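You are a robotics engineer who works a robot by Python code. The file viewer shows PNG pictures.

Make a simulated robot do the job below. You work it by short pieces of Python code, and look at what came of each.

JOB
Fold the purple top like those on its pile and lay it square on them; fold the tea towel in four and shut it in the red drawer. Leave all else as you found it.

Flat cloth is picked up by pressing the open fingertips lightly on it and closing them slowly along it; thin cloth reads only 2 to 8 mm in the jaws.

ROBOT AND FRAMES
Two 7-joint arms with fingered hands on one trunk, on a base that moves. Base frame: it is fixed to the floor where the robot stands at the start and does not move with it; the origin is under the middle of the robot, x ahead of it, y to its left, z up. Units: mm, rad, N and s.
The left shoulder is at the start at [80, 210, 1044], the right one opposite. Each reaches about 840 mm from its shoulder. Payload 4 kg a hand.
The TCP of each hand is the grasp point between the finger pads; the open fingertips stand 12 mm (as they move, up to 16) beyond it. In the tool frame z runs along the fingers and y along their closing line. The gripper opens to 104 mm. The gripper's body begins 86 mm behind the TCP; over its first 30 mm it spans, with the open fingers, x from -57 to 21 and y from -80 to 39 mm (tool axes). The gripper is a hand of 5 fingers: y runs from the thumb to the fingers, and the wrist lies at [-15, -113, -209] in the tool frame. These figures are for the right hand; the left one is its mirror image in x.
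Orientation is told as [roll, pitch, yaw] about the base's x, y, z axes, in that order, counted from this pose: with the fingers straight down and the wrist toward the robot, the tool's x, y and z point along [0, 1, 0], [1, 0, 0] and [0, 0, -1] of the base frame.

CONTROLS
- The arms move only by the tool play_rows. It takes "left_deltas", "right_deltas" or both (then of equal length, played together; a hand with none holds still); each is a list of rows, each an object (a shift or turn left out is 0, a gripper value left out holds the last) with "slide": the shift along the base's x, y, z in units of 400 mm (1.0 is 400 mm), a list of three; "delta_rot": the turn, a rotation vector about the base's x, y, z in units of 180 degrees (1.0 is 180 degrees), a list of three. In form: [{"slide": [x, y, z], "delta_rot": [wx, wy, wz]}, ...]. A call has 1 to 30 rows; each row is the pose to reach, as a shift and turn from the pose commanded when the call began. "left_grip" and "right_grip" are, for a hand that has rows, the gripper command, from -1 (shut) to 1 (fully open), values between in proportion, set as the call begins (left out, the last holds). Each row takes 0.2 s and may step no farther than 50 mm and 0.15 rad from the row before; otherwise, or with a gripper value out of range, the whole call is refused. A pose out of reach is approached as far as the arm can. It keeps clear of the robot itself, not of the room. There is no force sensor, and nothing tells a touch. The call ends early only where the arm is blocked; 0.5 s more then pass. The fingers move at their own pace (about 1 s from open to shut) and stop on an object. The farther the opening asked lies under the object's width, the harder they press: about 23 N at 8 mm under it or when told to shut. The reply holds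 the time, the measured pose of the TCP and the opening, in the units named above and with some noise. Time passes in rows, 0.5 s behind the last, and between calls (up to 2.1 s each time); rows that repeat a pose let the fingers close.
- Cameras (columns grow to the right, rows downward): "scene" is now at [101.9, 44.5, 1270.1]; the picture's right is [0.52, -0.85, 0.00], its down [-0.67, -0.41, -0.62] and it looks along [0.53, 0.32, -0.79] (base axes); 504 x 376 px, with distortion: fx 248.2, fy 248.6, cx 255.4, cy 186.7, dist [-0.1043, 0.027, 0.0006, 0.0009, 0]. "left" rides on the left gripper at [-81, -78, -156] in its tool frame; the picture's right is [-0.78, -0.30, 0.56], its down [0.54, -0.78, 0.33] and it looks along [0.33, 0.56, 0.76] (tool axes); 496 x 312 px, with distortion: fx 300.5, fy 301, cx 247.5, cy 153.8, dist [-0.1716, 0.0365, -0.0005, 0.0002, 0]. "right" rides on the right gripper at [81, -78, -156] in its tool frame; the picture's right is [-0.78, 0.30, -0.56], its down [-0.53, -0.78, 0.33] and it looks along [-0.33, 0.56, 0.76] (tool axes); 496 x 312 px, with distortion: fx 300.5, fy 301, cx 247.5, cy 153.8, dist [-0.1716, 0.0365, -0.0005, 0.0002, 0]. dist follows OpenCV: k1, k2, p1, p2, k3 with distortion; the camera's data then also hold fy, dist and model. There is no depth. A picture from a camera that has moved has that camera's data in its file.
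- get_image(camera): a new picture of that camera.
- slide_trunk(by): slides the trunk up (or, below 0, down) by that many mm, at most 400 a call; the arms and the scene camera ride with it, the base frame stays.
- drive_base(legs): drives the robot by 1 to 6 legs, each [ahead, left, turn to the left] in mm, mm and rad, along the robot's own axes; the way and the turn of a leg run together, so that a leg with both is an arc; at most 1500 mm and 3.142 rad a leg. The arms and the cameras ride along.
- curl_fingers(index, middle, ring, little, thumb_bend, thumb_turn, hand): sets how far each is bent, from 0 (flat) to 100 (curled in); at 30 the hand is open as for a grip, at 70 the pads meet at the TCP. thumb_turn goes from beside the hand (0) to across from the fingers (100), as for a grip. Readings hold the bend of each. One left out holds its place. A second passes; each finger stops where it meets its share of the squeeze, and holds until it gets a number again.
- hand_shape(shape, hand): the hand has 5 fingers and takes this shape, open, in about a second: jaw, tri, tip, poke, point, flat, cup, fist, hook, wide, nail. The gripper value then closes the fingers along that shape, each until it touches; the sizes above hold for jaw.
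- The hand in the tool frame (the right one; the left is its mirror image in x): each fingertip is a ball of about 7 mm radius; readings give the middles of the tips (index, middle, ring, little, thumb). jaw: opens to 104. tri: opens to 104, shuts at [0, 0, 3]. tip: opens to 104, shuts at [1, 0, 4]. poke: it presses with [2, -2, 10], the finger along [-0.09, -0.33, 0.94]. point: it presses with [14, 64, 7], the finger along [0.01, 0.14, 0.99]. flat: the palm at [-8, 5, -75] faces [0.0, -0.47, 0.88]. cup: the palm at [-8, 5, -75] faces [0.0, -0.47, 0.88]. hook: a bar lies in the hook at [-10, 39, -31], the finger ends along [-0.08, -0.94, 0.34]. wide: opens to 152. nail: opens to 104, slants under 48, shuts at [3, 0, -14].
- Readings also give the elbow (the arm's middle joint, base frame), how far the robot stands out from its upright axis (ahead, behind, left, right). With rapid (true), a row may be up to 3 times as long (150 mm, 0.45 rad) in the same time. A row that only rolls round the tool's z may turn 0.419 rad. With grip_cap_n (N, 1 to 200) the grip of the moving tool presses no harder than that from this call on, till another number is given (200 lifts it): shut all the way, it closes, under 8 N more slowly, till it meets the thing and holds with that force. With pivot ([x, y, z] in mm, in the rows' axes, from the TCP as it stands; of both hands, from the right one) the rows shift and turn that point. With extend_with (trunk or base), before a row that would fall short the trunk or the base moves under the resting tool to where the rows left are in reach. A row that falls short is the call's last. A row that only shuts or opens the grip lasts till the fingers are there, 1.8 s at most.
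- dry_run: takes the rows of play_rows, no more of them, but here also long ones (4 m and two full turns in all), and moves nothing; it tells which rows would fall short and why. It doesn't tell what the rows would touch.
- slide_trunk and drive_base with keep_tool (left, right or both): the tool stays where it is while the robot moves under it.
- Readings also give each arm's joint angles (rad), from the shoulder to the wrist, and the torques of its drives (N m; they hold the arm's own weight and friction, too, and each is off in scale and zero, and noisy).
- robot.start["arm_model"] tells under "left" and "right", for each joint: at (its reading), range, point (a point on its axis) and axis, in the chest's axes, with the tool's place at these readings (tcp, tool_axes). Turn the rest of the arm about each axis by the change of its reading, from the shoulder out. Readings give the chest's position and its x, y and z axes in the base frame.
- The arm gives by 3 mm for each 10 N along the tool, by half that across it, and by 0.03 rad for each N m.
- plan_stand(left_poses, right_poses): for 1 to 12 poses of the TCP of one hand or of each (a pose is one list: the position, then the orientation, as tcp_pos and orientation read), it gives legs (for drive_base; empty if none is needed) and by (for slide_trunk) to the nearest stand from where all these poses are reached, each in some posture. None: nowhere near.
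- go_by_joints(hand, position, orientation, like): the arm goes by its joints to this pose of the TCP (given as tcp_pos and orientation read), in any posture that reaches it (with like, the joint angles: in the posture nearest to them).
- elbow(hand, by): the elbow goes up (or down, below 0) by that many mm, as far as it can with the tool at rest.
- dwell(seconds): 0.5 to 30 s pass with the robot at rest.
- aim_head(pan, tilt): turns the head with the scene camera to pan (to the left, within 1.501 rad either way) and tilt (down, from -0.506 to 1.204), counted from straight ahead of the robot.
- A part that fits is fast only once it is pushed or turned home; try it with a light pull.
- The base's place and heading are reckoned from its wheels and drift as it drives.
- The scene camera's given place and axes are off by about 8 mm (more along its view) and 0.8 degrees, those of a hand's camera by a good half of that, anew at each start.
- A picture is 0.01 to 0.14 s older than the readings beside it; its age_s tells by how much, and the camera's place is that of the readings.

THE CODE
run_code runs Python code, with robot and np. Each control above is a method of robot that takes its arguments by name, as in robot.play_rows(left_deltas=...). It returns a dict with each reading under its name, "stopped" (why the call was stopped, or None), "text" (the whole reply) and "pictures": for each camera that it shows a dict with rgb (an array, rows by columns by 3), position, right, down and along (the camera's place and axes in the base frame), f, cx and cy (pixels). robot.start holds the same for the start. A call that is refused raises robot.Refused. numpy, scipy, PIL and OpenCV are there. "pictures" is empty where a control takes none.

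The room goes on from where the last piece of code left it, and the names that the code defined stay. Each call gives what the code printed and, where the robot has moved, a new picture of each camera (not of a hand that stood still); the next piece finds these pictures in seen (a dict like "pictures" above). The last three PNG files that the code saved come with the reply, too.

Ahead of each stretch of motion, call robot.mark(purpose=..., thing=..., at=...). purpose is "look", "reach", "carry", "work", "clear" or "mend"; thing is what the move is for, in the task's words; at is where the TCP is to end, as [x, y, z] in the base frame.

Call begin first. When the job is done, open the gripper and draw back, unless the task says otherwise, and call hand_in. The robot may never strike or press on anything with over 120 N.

Request:
begin()

```text
The code runs in /workdir/runs/start0.
time: 0.0
left_tcp_pos: [314.9, 419.1, 779.3]
left_orientation: [-0.003, 0.001, 0.0]
left_width: 103.6
left_shape: jaw
left_bend: [30.0, 30.0, 30.0, 30.0, 30.0, 97.0]
left_fingertips: [[-5.5, 57.9, 2.2], [10.9, 58.7, 4.4], [27.9, 59.8, -0.4], [41.8, 56.7, -18.9], [-0.6, -58.9, 1.6]]
left_joint angles: [0.981, 0.304, 0.108, 2.117, 0.593, -2.009, -0.719]
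left_joint torques: [-0.01, 6.62, 0.68, 4.11, 0.57, 0.66, -0.1]
left_elbow: [118.9, 265.9, 752.0]
right_tcp_pos: [421.5, 74.3, 860.6]
right_orientation: [-0.001, 0.001, 0.0]
right_width: 103.7
right_shape: jaw
right_bend: [30.0, 30.0, 30.0, 30.0, 30.0, 97.0]
right_fingertips: [[6.6, 58.5, 2.4], [-11.0, 59.0, 4.7], [-28.2, 58.2, 0.3], [-42.6, 56.5, -19.2], [-0.1, -58.9, 2.2]]
right_joint angles: [-0.887, 0.768, 0.024, 1.761, -0.55, -2.007, 0.496]
right_joint torques: [0.0, 10.36, -1.29, 3.02, -0.51, 0.79, 0.09]
right_elbow: [201.8, -58.9, 814.3]
trunk travel left (down, up): [-419.0, 421.0]
robot x, y, heading: [-4.6, -1.4, -0.002]
stands out: [498.0, 270.0, 484.0, 300.0]
chest position: [1.7, 1.9, 1043.9]
chest axes: [[1.0, 0.0, -0.0017], [0.0, 1.0, -0.0014], [0.0017, 0.0014, 1.0]]
head pan, tilt: [0.552, 0.904]
at 0 s; pictures: scene, right, left
```

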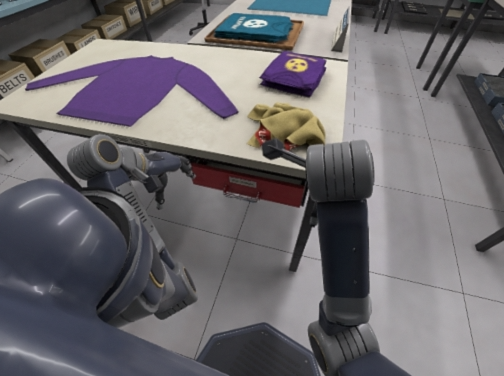

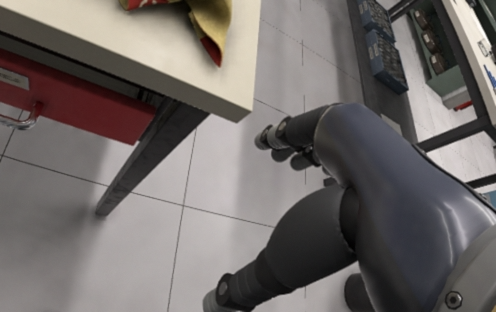

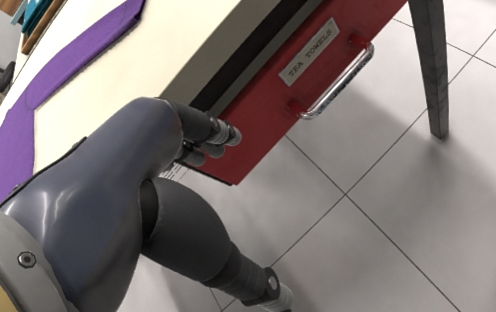

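```python
import numpy as np, cv2, json
from PIL import Image
s=robot.start
print(s.keys())
for k,v in s.items():
    if k not in('pictures','text'): print(k, v)
for c,p in s['pictures'].items():
    print(c,{k:v for k,v in p.items() if k!='rgb'})
def save(p,name,sc=3,crop=None):
    im=p['rgb'] if isinstance(p,dict) else p
    im=np.asarray(im).astype(np.uint8)
    if crop: im=im[crop[1]:crop[3],crop[0]:crop[2]]
    Image.fromarray(im).resize((im.shape[1]*sc,im.shape[0]*sc),Image.LANCZOS).save(name)
save(s['pictures']['scene'],'s.png')
save(s['pictures']['scene'],'s2.png',6,(200,0,380,210))
```

```text
dict_keys(['stopped', 'text', 'time', 'left_tcp_pos', 'left_orientation', 'left_width', 'left_shape', 'left_bend', 'left_fingertips', 'left_joint angles', 'left_joint torques', 'left_elbow', 'right_tcp_pos', 'right_orientation', 'right_width', 'right_shape', 'right_bend', 'right_fingertips', 'right_joint angles', 'right_joint torques', 'right_elbow', 'trunk travel left (down, up)', 'robot x, y, heading', 'stands out', 'chest position', 'chest axes', 'head pan, tilt', 'pictures', 'arm_model'])
stopped None
time 0.0
left_tcp_pos [314.9, 419.1, 779.3]
left_orientation [-0.003, 0.001, 0.0]
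left_width 103.6
left_shape jaw
left_bend [30.0, 30.0, 30.0, 30.0, 30.0, 97.0]
left_fingertips [[-5.5, 57.9, 2.2], [10.9, 58.7, 4.4], [27.9, 59.8, -0.4], [41.8, 56.7, -18.9], [-0.6, -58.9, 1.6]]
left_joint angles [0.981, 0.304, 0.108, 2.117, 0.593, -2.009, -0.719]
left_joint torques [-0.01, 6.62, 0.68, 4.11, 0.57, 0.66, -0.1]
left_elbow [118.9, 265.9, 752.0]
right_tcp_pos [421.5, 74.3, 860.6]
right_orientation [-0.001, 0.001, 0.0]
right_width 103.7
right_shape jaw
right_bend [30.0, 30.0, 30.0, 30.0, 30.0, 97.0]
right_fingertips [[6.6, 58.5, 2.4], [-11.0, 59.0, 4.7], [-28.2, 58.2, 0.3], [-42.6, 56.5, -19.2], [-0.1, -58.9, 2.2]]
right_joint angles [-0.887, 0.768, 0.024, 1.761, -0.55, -2.007, 0.496]
right_joint torques [0.0, 10.36, -1.29, 3.02, -0.51, 0.79, 0.09]
right_elbow [201.8, -58.9, 814.3]
trunk travel left (down, up) [-419.0, 421.0]
robot x, y, heading [-4.6, -1.4, -0.002]
stands out [498.0, 270.0, 484.0, 300.0]
chest position [1.7, 1.9, 1043.9]
chest axes [[1.0, 0.0, -0.0017], [0.0, 1.0, -0.0014], [0.0017, 0.0014, 1.0]]
head pan, tilt [0.552, 0.904]
arm_model {'left': {'at': [0.9807, 0.30421, 0.10838, 2.11639, 0.59341, -2.00975, -0.71873], 'range': [[-1.8675, 1.8675], [-1.15192, 2.16421], [-2.56563, 2.56563], [0.03491, 2.56563], [-2.86234, 2.86234], [-2.00713, 2.00713], [-3.00197, 3.00197]], 'point': [[78.1, 208.5, 70.5], [78.2, 208.6, 0.5], [93.3, 231.1, -85.3], [120.0, 266.7, -291.5], [140.0, 310.7, -206.2], [198.5, 432.0, -53.0], [240.8, 432.1, -108.8]], 'axis': [[-0.0017, -0.0014, 1.0], [0.8309, -0.5565, 0.0007], [-0.1684, -0.2503, 0.9534], [0.8833, -0.4676, 0.0333], [-0.2866, -0.5948, -0.751], [0.5249, -0.7533, 0.3963], [-0.6037, -0.0013, 0.7972]], 'slides': [False, False, False, False, False, False, False], 'tcp': [312.5, 417.4, -262.0], 'tool_axes': [[0.0, 1.0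, 0.0017], [1.0, 0.0, 0.0024], [0.0024, 0.0017, -1.0]]}, 'right': {'at': [-0.88593, 0.7676, 0.02426, 1.76121, -0.54891, -2.00713, 0.49498], 'range': [[-1.8675, 1.8675], [-1.15192, 2.16421], [-2.56563, 2.56563], [0.03491, 2.56563], [-2.86234, 2.86234], [-2.00713, 2.00713], [-3.00197, 3.00197]], 'point': [[78.1, -211.5, 69.9], [78.2, -211.4, -0.1], [117.8, -162.9, -64.7], [200.9, -60.6, -229.4], [227.0, -32.0, -139.3], [304.6, 55.5, 27.8], [346.9, 55.6, -28.0]], 'axis': [[0.0017, 0.0014, -1.0], [0.7745, -0.6325, 0.0005], [0.4405, 0.5389, -0.718], [0.7633, -0.6458, -0.0164], [0.3806, 0.4291, 0.8191], [0.3789, -0.8804, 0.2852], [0.6037, 0.0015, -0.7972]], 'slides': [False, False, False, False, False, False, False], 'tcp': [418.6, 70.9, -181.1], 'tool_axes': [[-0.0001, 1.0, 0.0018], [1.0, 0.0001, 0.0023], [0.0023, 0.0018, -1.0]]}}
scene {'position': array([ 101.9,   44.5, 1270.1]), 'right': array([ 5.235e-01, -8.520e-01,  3.000e-04]), 'down': array([-0.6709, -0.4124, -0.6163]), 'along': array([ 0.5252,  0.3224, -0.7875]), 'f': 248.2, 'cx': 255.4, 'cy': 186.7, 'fy': 248.6, 'dist': array([-0.1043,  0.027 ,  0.0006,  0.0009,  0.    ]), 'model': 'radial', 'age_s': 0.04}
right {'position': array([ 343.8,  155.4, 1017.2]), 'right': array([ 0.2956, -0.7756,  0.5577]), 'down': array([-0.7773, -0.5346, -0.3315]), 'along': array([ 0.5553, -0.3356, -0.761 ]), 'f': 300.5, 'cx': 247.5, 'cy': 153.8, 'fy': 301.0, 'dist': array([-0.1716,  0.0365, -0.0005,  0.0002,  0.    ]), 'model': 'radial', 'age_s': 0.028}
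left {'position': array([239.1, 337.3, 935.8]), 'right': array([-0.2957, -0.777 , -0.5557]), 'down': array([-0.7772,  0.534 , -0.3331]), 'along': array([ 0.5556,  0.3334, -0.7617]), 'f': 300.5, 'cx': 247.5, 'cy': 153.8, 'fy': 301.0, 'dist': array([-0.1716,  0.0365, -0.0005,  0.0002,  0.    ]), 'model': 'radial', 'age_s': 0.044}
at 0 s; pictures: s.png, s2.png
```

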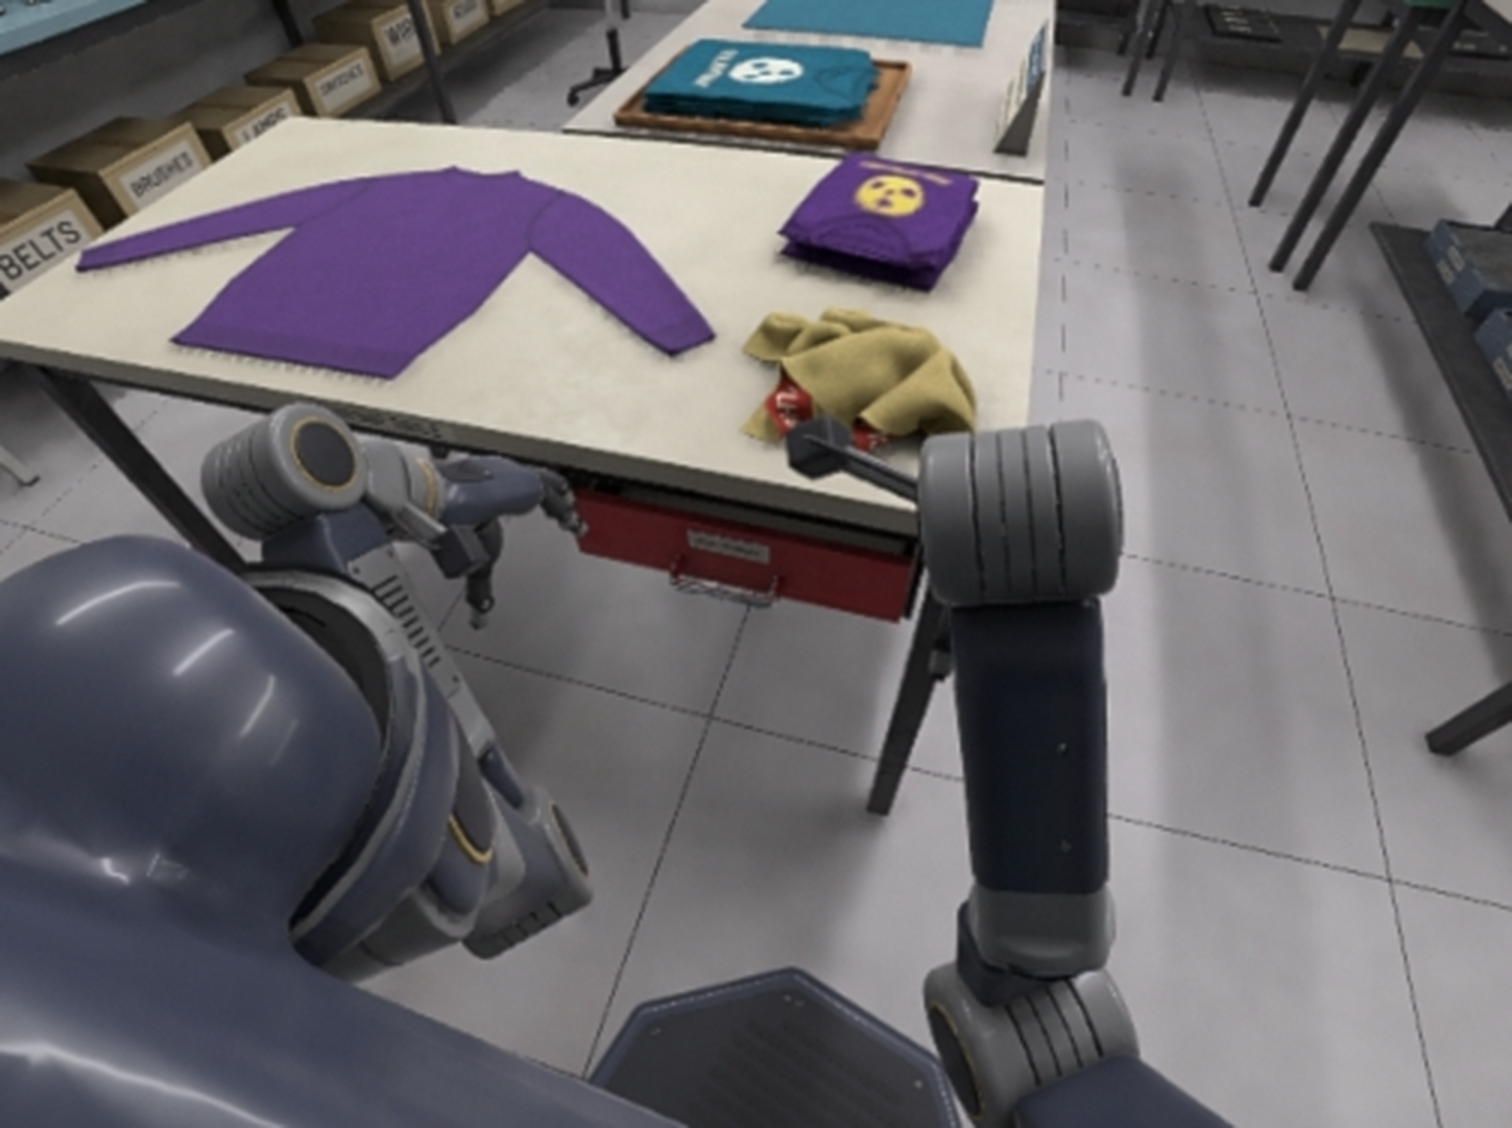

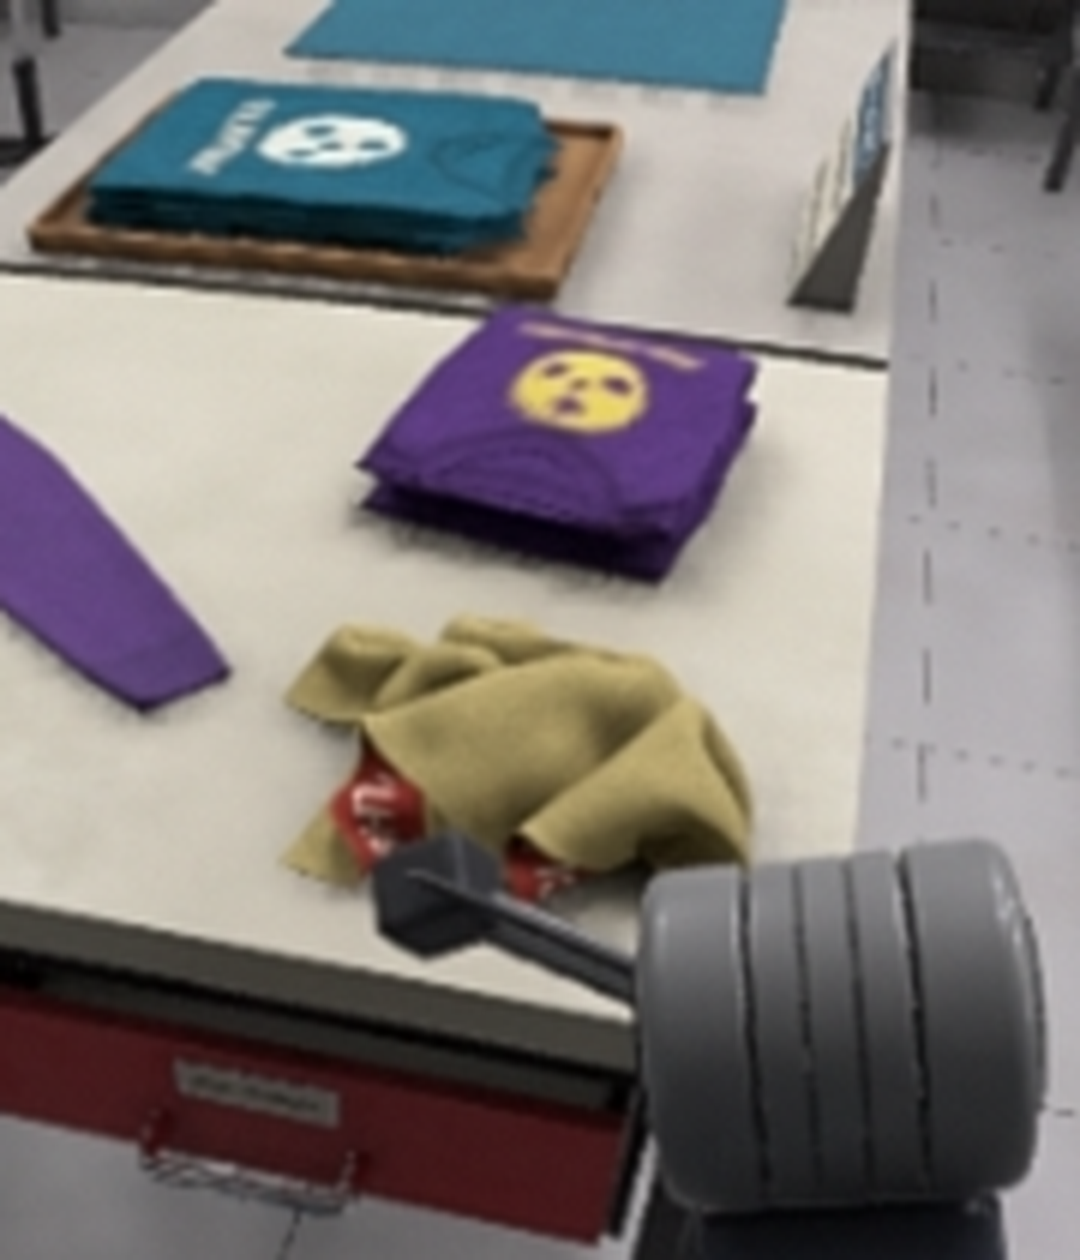

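```python
def K(p): return np.array([[p['f'],0,p['cx']],[0,p.get('fy',p['f']),p['cy']],[0,0,1.]])
def RC(p):
    R=np.array([p['right'],p['down'],p['along']],float)
    U,_,Vt=np.linalg.svd(R); return U@Vt
def ray(p,uv):
    n=cv2.undistortPointsIter(np.array([[uv]],float),K(p),np.array(p['dist'],float),None,None,(3,100,1e-9))[0,0]
    d=RC(p).T@np.array([n[0],n[1],1.]); return np.array(p['position'],float),d/np.linalg.norm(d)
def onz(p,uv,z):
    o,d=ray(p,uv); return o+d*(z-o[2])/d[2]
def proj(p,X):
    X=np.atleast_2d(np.array(X,float)); c=(X-np.array(p['position']))@RC(p).T
    x=c[:,0]/c[:,2]; y=c[:,1]/c[:,2]; r2=x*x+y*y
    k1,k2,p1,p2,k3=p['dist']; f=1+k1*r2+k2*r2**2+k3*r2**3
    xd=x*f+2*p1*x*y+p2*(r2+2*x*x); yd=y*f+p1*(r2+2*y*y)+2*p2*x*y
    uv=np.c_[xd*p['f']+p['cx'],yd*p.get('fy',p['f'])+p['cy']]
    uv[(c[:,2]<=0)|(r2>2.6)]=-1e4
    return uv
def tri(*obs):
    A=np.zeros((3,3));b=np.zeros(3)
    for p,uv in obs:
        o,d=ray(p,uv);M=np.eye(3)-np.outer(d,d);A+=M;b+=M@o
    X=np.linalg.solve(A,b)
    return X,[float(np.linalg.norm(np.cross(X-ray(p,uv)[0],ray(p,uv)[1]))) for p,uv in obs]
P0=s['pictures']
save(P0['right'],'r.png');save(P0['left'],'l.png')
```

```text
at 0 s; pictures: r.png, l.png
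```

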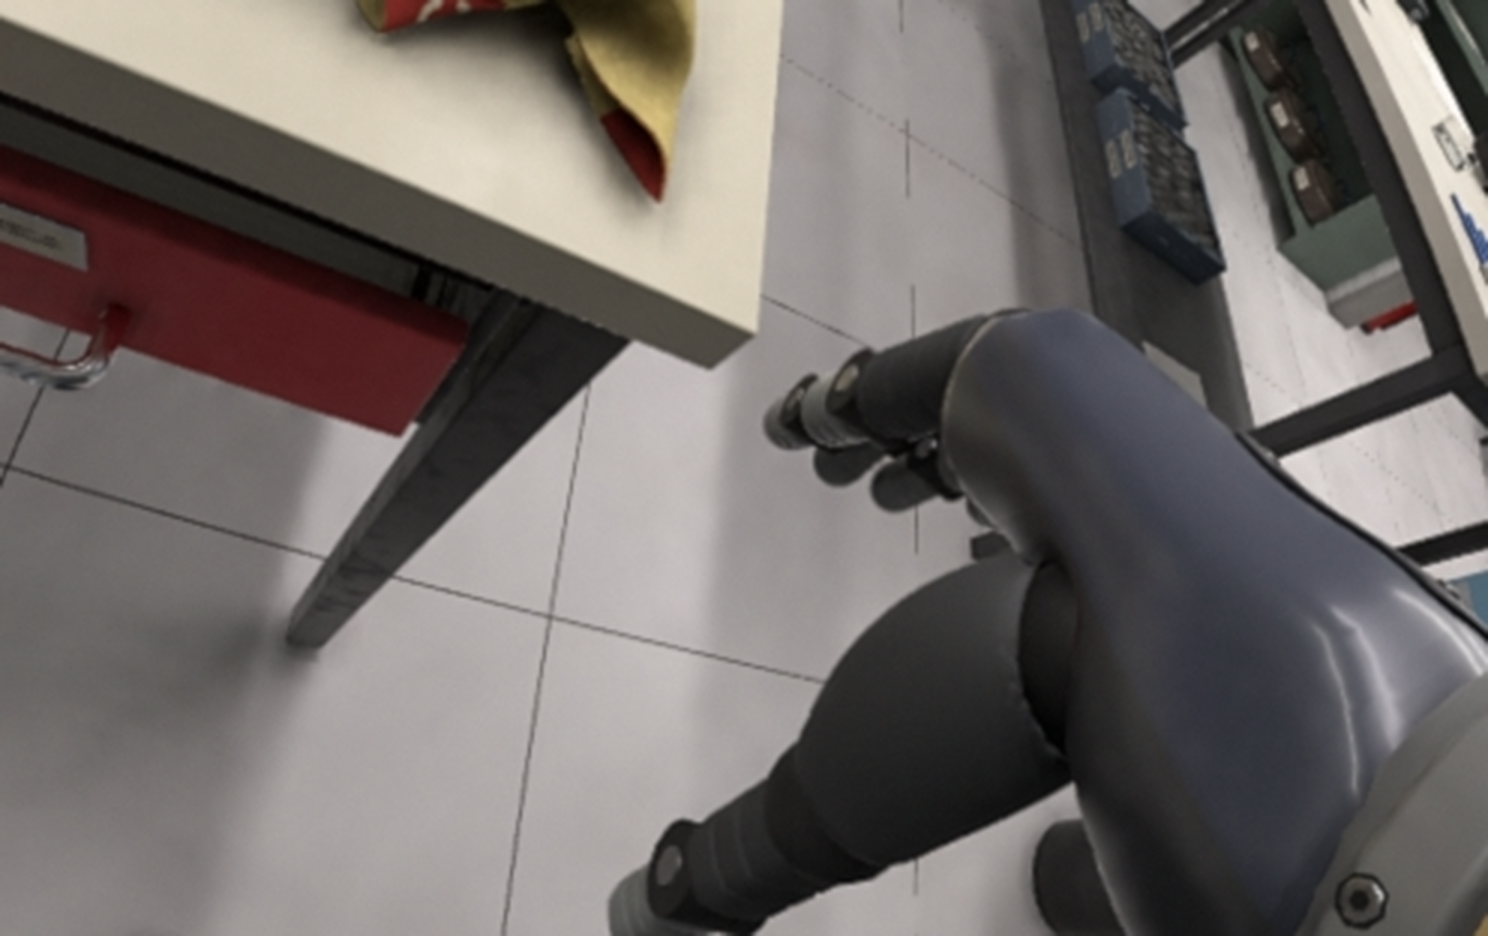

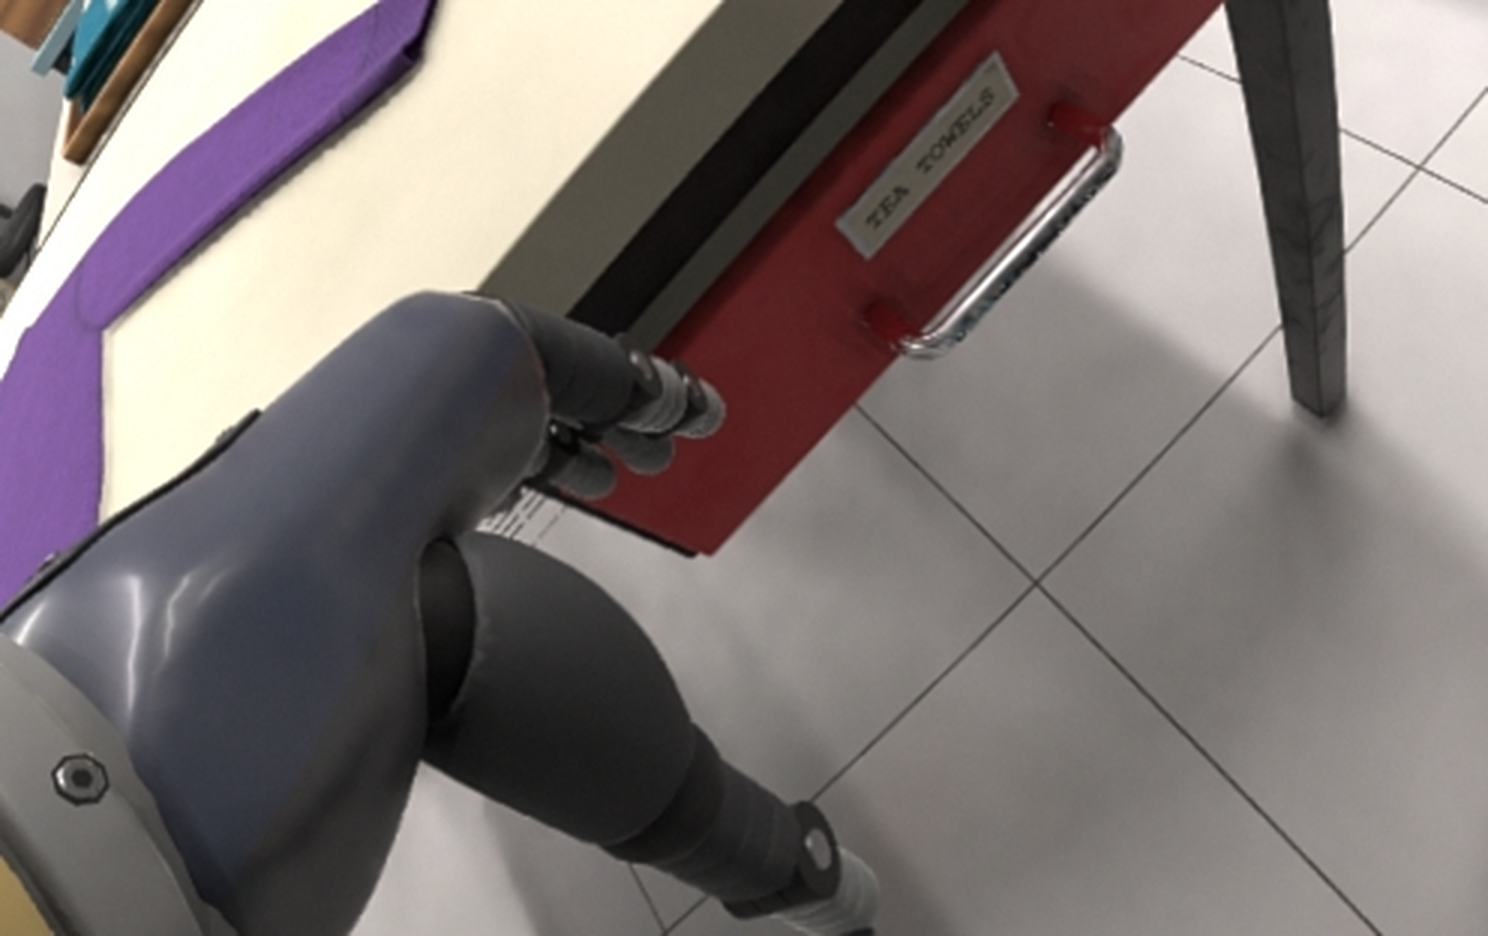

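```python
def u3(x,y,sc=3,o=(0,0)): return ((x+.5)/sc-.5+o[0],(y+.5)/sc-.5+o[1])
S,Rr,L=P0['scene'],P0['right'],P0['left']
print('armpit',tri((S,u3(531,251)),(L,u3(106,331))))
print('cuff',tri((S,u3(673,355)),(L,u3(415,64))))
print('leg foot',tri((S,u3(878,813)),(L,u3(1322,416)),(Rr,u3(303,647))))
print('floor x',tri((S,u3(709,717)),(L,u3(1037,584)),(Rr,u3(7,467))))
print('drawer BR',tri((S,u3(903,621)),(Rr,u3(399,437))))
print('drawer BL',tri((S,u3(582,549)),(L,u3(708,555))))
print('handle R foot',tri((S,u3(778,580)),(L,u3(1062,116)),(Rr,u3(116,315))))
print('handle L foot',tri((S,u3(678,560)),(L,u3(878,316))))
print('label BR',tri((S,u3(768,565)),(L,u3(1019,95)),(Rr,u3(88,270))))
for z in (760,780,800,820,840):
    print(z,'R',onz(Rr,u3(757,333),z).round(),onz(Rr,u3(0,23),z).round(),'L',onz(L,u3(480,287),z).round(),onz(L,u3(724,0),z).round(),'S',onz(S,u3(0,342),z).round(),onz(S,u3(900,505),z).round())
```

```text
armpit (array([671.41093441, 739.13192539, 805.05166759]), [2.9336033367584404, 2.933603336758315])
cuff (array([599.78679548, 468.67891985, 797.42222856]), [3.3101279757583204, 3.310127975758224])
leg foot (array([585.55670057, 116.77474282, -59.19697679]), [14.160370743353619, 13.525082690084005, 18.48906485972218])
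floor x (array([575.34376124, 471.60662082, -18.88402357]), [8.650212034962925, 8.320450495912546, 10.69173341115904])
drawer BR (array([525.55455117, 146.87920259, 640.55414254]), [3.2552954162288974, 3.2552954162290284])
drawer BL (array([467.64038437, 533.89544231, 570.59649899]), [1.362405543617974, 1.3624055436179485])
handle R foot (array([501.51311191, 276.2533304 , 644.97364468]), [1.9128992183826432, 2.632688379778885, 4.484069987923239])
handle L foot (array([472.36396922, 384.11355853, 644.21358567]), [1.6935372294097752, 1.6935372294096949])
label BR (array([499.9998256 , 287.5985541 , 668.53752998]), [0.6480633294138699, 3.8873068793007137, 3.37898441857913])
760 R [589.  57. 760.] [508. 325. 760.] L [504. 490. 760.] [541. 357. 760.] S [ 229. 1286.  760.] [563. 183. 760.]
780 R [570.  64. 780.] [496. 312. 780.] L [474. 472. 780.] [507. 355. 780.] S [ 224. 1237.  780.] [545. 178. 780.]
800 R [551.  72. 800.] [483. 299. 800.] L [444. 455. 800.] [472. 353. 800.] S [ 219. 1189.  800.] [527. 172. 800.]
820 R [532.  80. 820.] [470. 286. 820.] L [414. 438. 820.] [438. 350. 820.] S [ 214. 1140.  820.] [509. 167. 820.]
840 R [513.  87. 840.] [457. 272. 840.] L [383. 420. 840.] [404. 348. 840.] S [ 209. 1091.  840.] [491. 161. 840.]
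at 0 s; pictures: none, as the robot has not moved
```

```python
TH=0.29; ZT=797.
C0=np.array([552.,72.])
def T2B(a,b,z=None):
    # table frame: a = depth from the front edge, b = to the left from the right edge
    c,sn=np.cos(TH),np.sin(TH)
    xy=C0+a*np.array([c,sn])+b*np.array([-sn,c])
    return np.array([xy[0],xy[1],ZT if z is None else z])
def B2T(X):
    c,sn=np.cos(TH),np.sin(TH); d=np.array(X[:2])-C0
    return np.array([d@[c,sn],d@[-sn,c]]+list(X[2:3]))
def ortho(p,name,z=None,a=(-100,800),b=(-100,1400),res=1.0,grid=100,pts=None):
    z=ZT if z is None else z
    aa=np.arange(a[1],a[0],-res); bb=np.arange(b[1],b[0],-res)
    A,B=np.meshgrid(aa,bb,indexing='ij'); c,sn=np.cos(TH),np.sin(TH)
    X=np.c_[(C0[0]+A*c-B*sn).ravel(),(C0[1]+A*sn+B*c).ravel(),np.full(A.size,z)]
    uv=proj(p,X).astype(np.float32)
    im=cv2.remap(np.asarray(p['rgb']).astype(np.uint8),uv[:,0].reshape(A.shape),uv[:,1].reshape(A.shape),cv2.INTER_CUBIC)
    raw=im.copy()
    if grid:
        ov=im.copy()
        for g in range(int(np.ceil(a[0]/grid))*grid,int(a[1])+1,grid):
            y=int(round((a[1]-g)/res)); cv2.line(ov,(0,y),(im.shape[1],y),(0,200,255),1)
        for g in range(int(np.ceil(b[0]/grid))*grid,int(b[1])+1,grid):
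            x=int(round((b[1]-g)/res)); cv2.line(ov,(x,0),(x,im.shape[0]),(0,200,255),1)
        im=cv2.addWeighted(ov,.4,im,.6,0)
        for g in range(int(np.ceil(a[0]/grid))*grid,int(a[1])+1,grid):
            y=int(round((a[1]-g)/res)); cv2.putText(im,str(g),(2,y-2),0,.45,(255,0,0),1)
        for g in range(int(np.ceil(b[0]/grid))*grid,int(b[1])+1,grid):
            x=int(round((b[1]-g)/res)); cv2.putText(im,str(g),(x+2,12),0,.45,(255,0,0),1)
    for q in (pts or []):
        cv2.circle(im,(int((b[1]-q[1])/res),int((a[1]-q[0])/res)),4,(0,255,0),1)
    if name: Image.fromarray(im).save(name)
    return raw
ortho(S,'o.png');
print(B2T([0,0,0]))
```

```text
[-549.53917949   88.85206922    0.        ]
at 0 s; pictures: o.png
```

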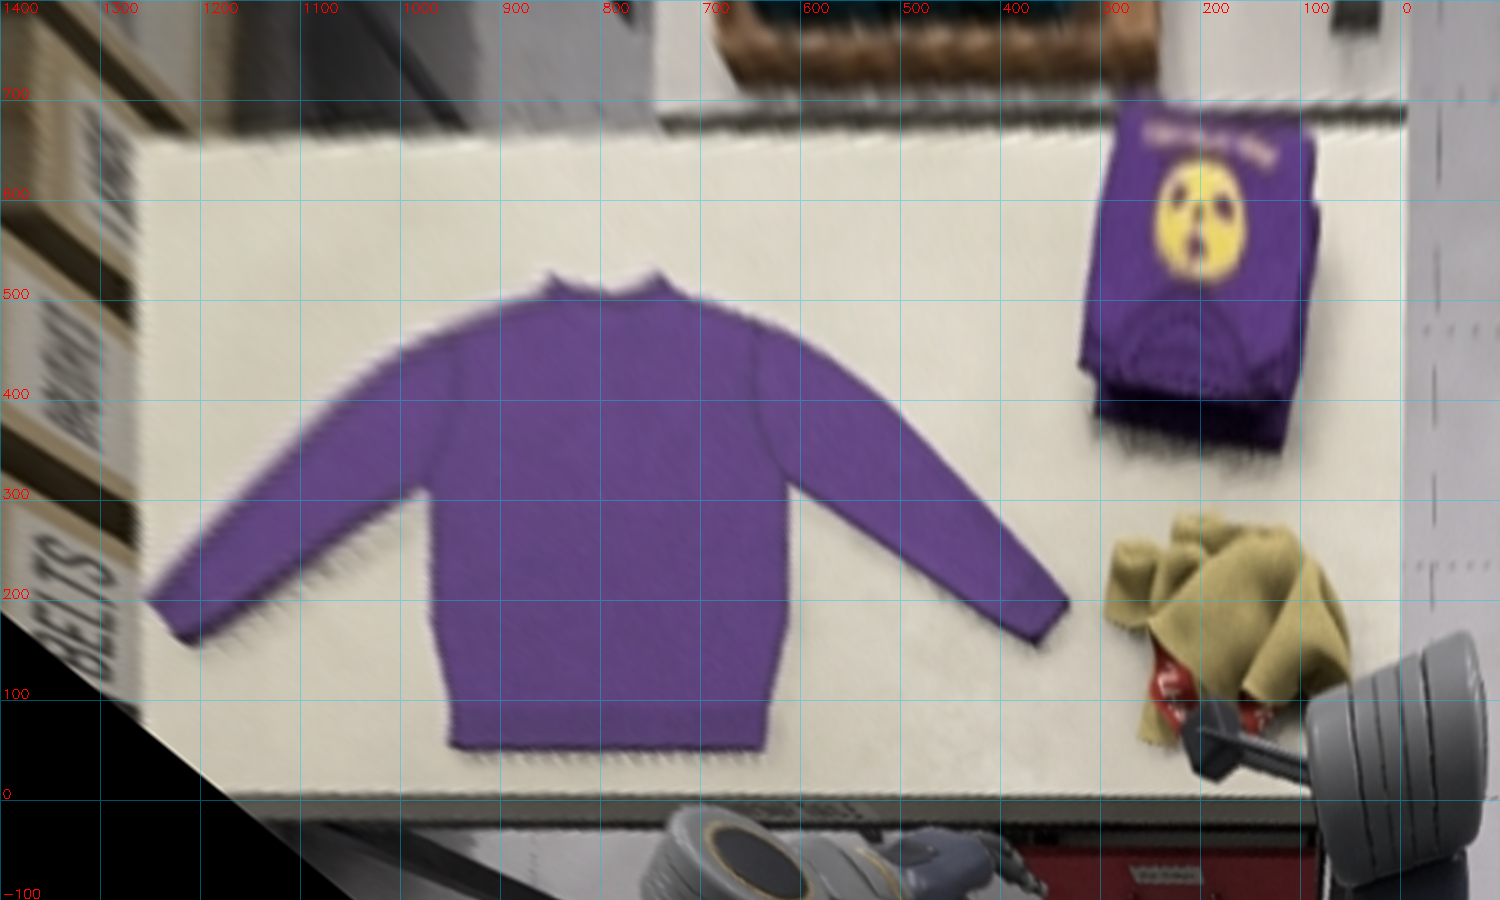

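```python
from scipy.spatial.transform import Rotation as Rot, Slerp
from scipy.optimize import least_squares
AM=s['arm_model']
R0=np.array([[0,1,0],[1,0,0],[0,0,-1.]]).T
def ori2R(o): return Rot.from_euler('xyz',o).as_matrix()@R0
def R2ori(R): return Rot.from_matrix(R@R0.T).as_euler('xyz')
def fk(h,q):
    m=AM[h]; R=np.eye(3); t=np.zeros(3); pts=[]
    for i in range(7):
        p=np.array(m['point'][i]); ax=np.array(m['axis'][i]); ax=ax/np.linalg.norm(ax)
        pts.append(R@p+t)
        Ri=Rot.from_rotvec(ax*(q[i]-m['at'][i])).as_matrix()
        t=R@(p-Ri@p)+t; R=R@Ri
    return R@np.array(m['tcp'])+t, R@np.array(m['tool_axes']).T, pts
def ik(h,p,R,q0=None):
    m=AM[h]; lo,hi=np.array(m['range']).T
    mid=np.array([0.2 if h=='left' else 0.2,0.6,0,1.4,0,-1.0,0])
    q0=np.clip(mid if q0 is None else q0,lo+.06,hi-.06)
    def f(q):
        a,b,_=fk(h,q); return np.r_[(a-p),200*Rot.from_matrix(b@R.T).as_rotvec(),0.7*(q-mid)]
    r=least_squares(f,q0,bounds=(lo+.05,hi-.05),max_nfev=60)
    return r.x,np.linalg.norm(r.fun[:6])
# table-aligned chest frame: robot at (ra,rb), chest height cz
def chk(h,a,b,z,ori,ra,rb,cz,head=0):
    Rz=Rot.from_euler('z',-head).as_matrix()
    q,e=ik(h,Rz@np.array([a-ra,b-rb,z-cz]),Rz@ori2R(ori))
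    el=Rz.T@fk(h,q)[2][3]+[ra,rb,cz]
    return round(e,1),q.round(2).tolist(),el.round().tolist()
for h in('left','right'):
    _,_,pts=fk(h,AM[h]['at']);print(np.linalg.norm(pts[3]-pts[1]),np.linalg.norm(pts[5]-pts[3]))
for cz in (1150,1250,1350):
  for ra in (-330,-260):
    print(cz,ra)
    for h,a,b,yaw in [('right',450,620,0),('right',450,620,1.2),('right',480,720,0),('right',200,370,0.7),('left',70,650,-1.3),('right',70,720,0),('right',70,790,1.2)]:
        print('  ',h,a,b,yaw,chk(h,a,b,808,[0,0,yaw],ra,790,cz))
```

```text
300.6440586474311 300.6136889764004
300.62338565055114 300.64054949390976
1150 -330
   right 450 620 0 (np.float64(4.4), [-0.04, 1.3, -0.04, 0.08, -0.01, -0.73, 0.07], [32.0, 590.0, 1051.0])
   right 450 620 1.2 (np.float64(62.5), [0.08, 1.31, 0.1, 0.08, 0.57, -1.04, -1.49], [32.0, 556.0, 1053.0])
   right 480 720 0 (np.float64(36.0), [-0.19, 1.29, -0.2, 0.08, -0.01, -0.64, 0.33], [27.0, 629.0, 1049.0])
   right 200 370 0.7 (np.float64(0.0), [0.63, 0.76, 0.07, 1.08, 0.58, -1.68, -1.27], [-95.0, 468.0, 919.0])
   left 70 650 -1.3 (np.float64(0.0), [-0.34, 0.51, -0.44, 1.52, 0.52, -1.4, -0.44], [-125.0, 963.0, 880.0])
   right 70 720 0 (np.float64(0.0), [-0.19, 0.05, -0.37, 2.05, -0.31, -1.53, 0.48], [-254.0, 571.0, 849.0])
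   right 70 790 1.2 (np.float64(0.0), [-0.04, 0.27, -0.34, 1.81, 0.54, -1.58, -0.67], [-189.0, 575.0, 856.0])
1150 -260
   right 450 620 0 (np.float64(0.0), [-0.03, 0.91, -0.06, 0.81, -0.0, -1.08, 0.08], [44.0, 584.0, 951.0])
   right 450 620 1.2 (np.float64(16.6), [0.1, 1.31, 0.24, 0.08, 0.42, -1.22, -1.49], [102.0, 555.0, 1054.0])
   right 480 720 0 (np.float64(0.0), [-0.21, 1.13, -0.09, 0.42, -0.11, -0.93, 0.31], [75.0, 631.0, 1003.0])
   right 200 370 0.7 (np.float64(0.0), [0.71, 0.59, 0.09, 1.35, 0.61, -1.82, -1.29], [-66.0, 482.0, 890.0])
   left 70 650 -1.3 (np.float64(0.0), [-0.36, 0.36, -0.53, 1.73, 0.41, -1.43, -0.31], [-93.0, 976.0, 864.0])
   right 70 720 0 (np.float64(0.0), [-0.2, -0.18, -0.49, 2.22, -0.46, -1.52, 0.55], [-250.0, 556.0, 858.0])
   right 70 790 1.2 (np.float64(0.0), [-0.1, 0.06, -0.33, 2.04, 0.45, -1.59, -0.64], [-183.0, 572.0, 849.0])
1250 -330
   right 450 620 0 (np.float64(28.9), [-0.04, 1.13, -0.13, 0.08, 0.05, -0.49, 0.11], [11.0, 587.0, 1103.0])
   right 450 620 1.2 (np.float64(83.2), [0.08, 1.15, 0.03, 0.08, 0.68, -0.86, -1.6], [14.0, 559.0, 1111.0])
   right 480 720 0 (np.float64(61.8), [-0.18, 1.13, -0.33, 0.08, 0.03, -0.44, 0.43], [8.0, 620.0, 1105.0])
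   right 200 370 0.7 (np.float64(0.0), [0.62, 0.69, 0.11, 0.85, 0.57, -1.44, -1.45], [-107.0, 479.0, 1006.0])
   left 70 650 -1.3 (np.float64(0.0), [-0.34, 0.4, -0.45, 1.31, 0.51, -1.12, -0.59], [-155.0, 974.0, 967.0])
   right 70 720 0 (np.float64(0.0), [-0.12, -0.11, -0.39, 1.82, -0.36, -1.15, 0.54], [-302.0, 565.0, 954.0])
   right 70 790 1.2 (np.float64(0.0), [-0.05, 0.13, -0.31, 1.6, 0.52, -1.3, -0.87], [-231.0, 574.0, 950.0])
1250 -260
   right 450 620 0 (np.float64(0.0), [-0.04, 0.88, -0.05, 0.53, -0.02, -0.77, 0.09], [38.0, 586.0, 1045.0])
   right 450 620 1.2 (np.float64(36.8), [0.09, 1.14, 0.19, 0.08, 0.51, -1.01, -1.6], [83.0, 558.0, 1108.0])
   right 480 720 0 (np.float64(9.0), [-0.22, 1.13, -0.15, 0.08, -0.12, -0.57, 0.4], [75.0, 633.0, 1104.0])
   right 200 370 0.7 (np.float64(0.0), [0.69, 0.5, 0.12, 1.14, 0.59, -1.58, -1.48], [-83.0, 501.0, 977.0])
   left 70 650 -1.3 (np.float64(0.0), [-0.34, 0.22, -0.53, 1.52, 0.39, -1.13, -0.46], [-131.0, 992.0, 954.0])
   right 70 720 0 (np.float64(0.0), [-0.09, -0.36, -0.48, 1.97, -0.51, -1.09, 0.6], [-303.0, 559.0, 976.0])
   right 70 790 1.2 (np.float64(0.0), [-0.13, -0.1, -0.26, 1.81, 0.45, -1.27, -0.85], [-229.0, 567.0, 953.0])
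1350 -330
   right 450 620 0 (np.float64(69.5), [-0.03, 0.97, -0.33, 0.08, 0.13, -0.27, 0.24], [-15.0, 580.0, 1165.0])
   right 450 620 1.2 (np.float64(116.2), [0.06, 1.01, -0.09, 0.08, 0.88, -0.67, -1.72], [-9.0, 561.0, 1174.0])
   right 480 720 0 (np.float64(102.8), [-0.17, 0.99, -0.54, 0.08, 0.03, -0.27, 0.64], [-12.0, 610.0, 1171.0])
   right 200 370 0.7 (np.float64(0.0), [0.61, 0.77, 0.22, 0.39, 0.54, -1.14, -1.71], [-90.0, 471.0, 1121.0])
   left 70 650 -1.3 (np.float64(0.0), [-0.41, 0.38, -0.41, 0.98, 0.6, -0.82, -0.77], [-160.0, 968.0, 1066.0])
   right 70 720 0 (np.float64(0.0), [-0.08, -0.13, -0.4, 1.5, -0.44, -0.83, 0.67], [-308.0, 567.0, 1055.0])
   right 70 790 1.2 (np.float64(0.0), [-0.06, 0.11, -0.3, 1.29, 0.59, -1.01, -1.05], [-237.0, 574.0, 1050.0])
1350 -260
   right 450 620 0 (np.float64(16.5), [-0.05, 0.94, -0.11, 0.08, -0.01, -0.35, 0.15], [50.0, 587.0, 1158.0])
   right 450 620 1.2 (np.float64(69.2), [0.08, 0.99, 0.1, 0.08, 0.68, -0.79, -1.73], [57.0, 561.0, 1168.0])
   right 480 720 0 (np.float64(49.3), [-0.21, 0.96, -0.34, 0.08, -0.1, -0.33, 0.59], [50.0, 620.0, 1163.0])
   right 200 370 0.7 (np.float64(0.0), [0.69, 0.51, 0.16, 0.79, 0.59, -1.32, -1.69], [-80.0, 499.0, 1079.0])
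   left 70 650 -1.3 (np.float64(0.0), [-0.37, 0.2, -0.53, 1.21, 0.46, -0.82, -0.6], [-137.0, 993.0, 1053.0])
   right 70 720 0 (np.float64(0.0), [0.03, -0.37, -0.48, 1.63, -0.59, -0.76, 0.7], [-307.0, 573.0, 1077.0])
   right 70 790 1.2 (np.float64(0.0), [-0.13, -0.11, -0.25, 1.49, 0.52, -0.98, -1.03], [-234.0, 567.0, 1054.0])
at 0 s; pictures: none, as the robot has not moved
```

```python
st=dict(s)
def upd(r):
    global st
    st={**st,**{k:v for k,v in r.items() if k not in('pictures',)}}
    if r.get('stopped'): print('STOPPED:',r['stopped'])
    return r
def pose():
    x,y,h=st['robot x, y, heading']; t=B2T([x,y,0]); return t[0],t[1],h-TH
def leg_to(a,b,head=0,frm=None):
    x,y,h=st['robot x, y, heading'] if frm is None else frm
    g=T2B(a,b)[:2]; dth=TH+head-h
    d=Rot.from_euler('z',-(h+dth/2)).as_matrix()[:2,:2]@(g-[x,y])
    k=1 if abs(dth)<1e-6 else (dth/2)/np.sin(dth/2)
    return [float(d[0]*k),float(d[1]*k),float(dth)]
def status():
    print('t',st['time'],'robot',np.round(pose(),3),'chest z',st['chest position'][2],'out',st['stands out'])
    for h in('left','right'):
        o=np.array(st[h+'_orientation']); 
        oT=R2ori(Rot.from_euler('z',-TH).as_matrix()@ori2R(o))
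        print(h,B2T(st[h+'_tcp_pos']).round(1),oT.round(3),'w',st[h+'_width'],'elb',B2T(st[h+'_elbow']).round(),'q',np.round(st[h+'_joint angles'],2))
robot.mark(purpose='reach',thing='purple top',at=T2B(100,450,1010).tolist())
upd(robot.slide_trunk(by=150))
lg=leg_to(-340,380);print(lg)
upd(robot.drive_base(legs=[lg]))
status()
P1={c:robot.get_image(camera=c)['pictures'][c] for c in('scene','left','right')}
save(P1['right'],'r.png');save(P1['scene'],'s.png');save(P1['left'],'l.png')
```

```text
[170.31083833293462, 320.39698240457733, 0.292]
t 5.3 robot [-3.33635e+02  3.77674e+02 -3.00000e-03] chest z 1194.3 out [498.0, 270.0, 485.0, 300.0]
left [-20.5 800.9 929.7] [-0.001  0.002  0.001] w 103.6 elb [-212.  646.  903.] q [ 0.98  0.3   0.11  2.12  0.59 -2.01 -0.72]
right [  86.5  454.5 1012.2] [-0.001  0.001 -0.   ] w 103.7 elb [-134.  318.  965.] q [-0.89  0.77  0.02  1.76 -0.55 -2.01  0.49]
at 5 s; pictures: scene, right, left, r.png, s.png, l.png
```

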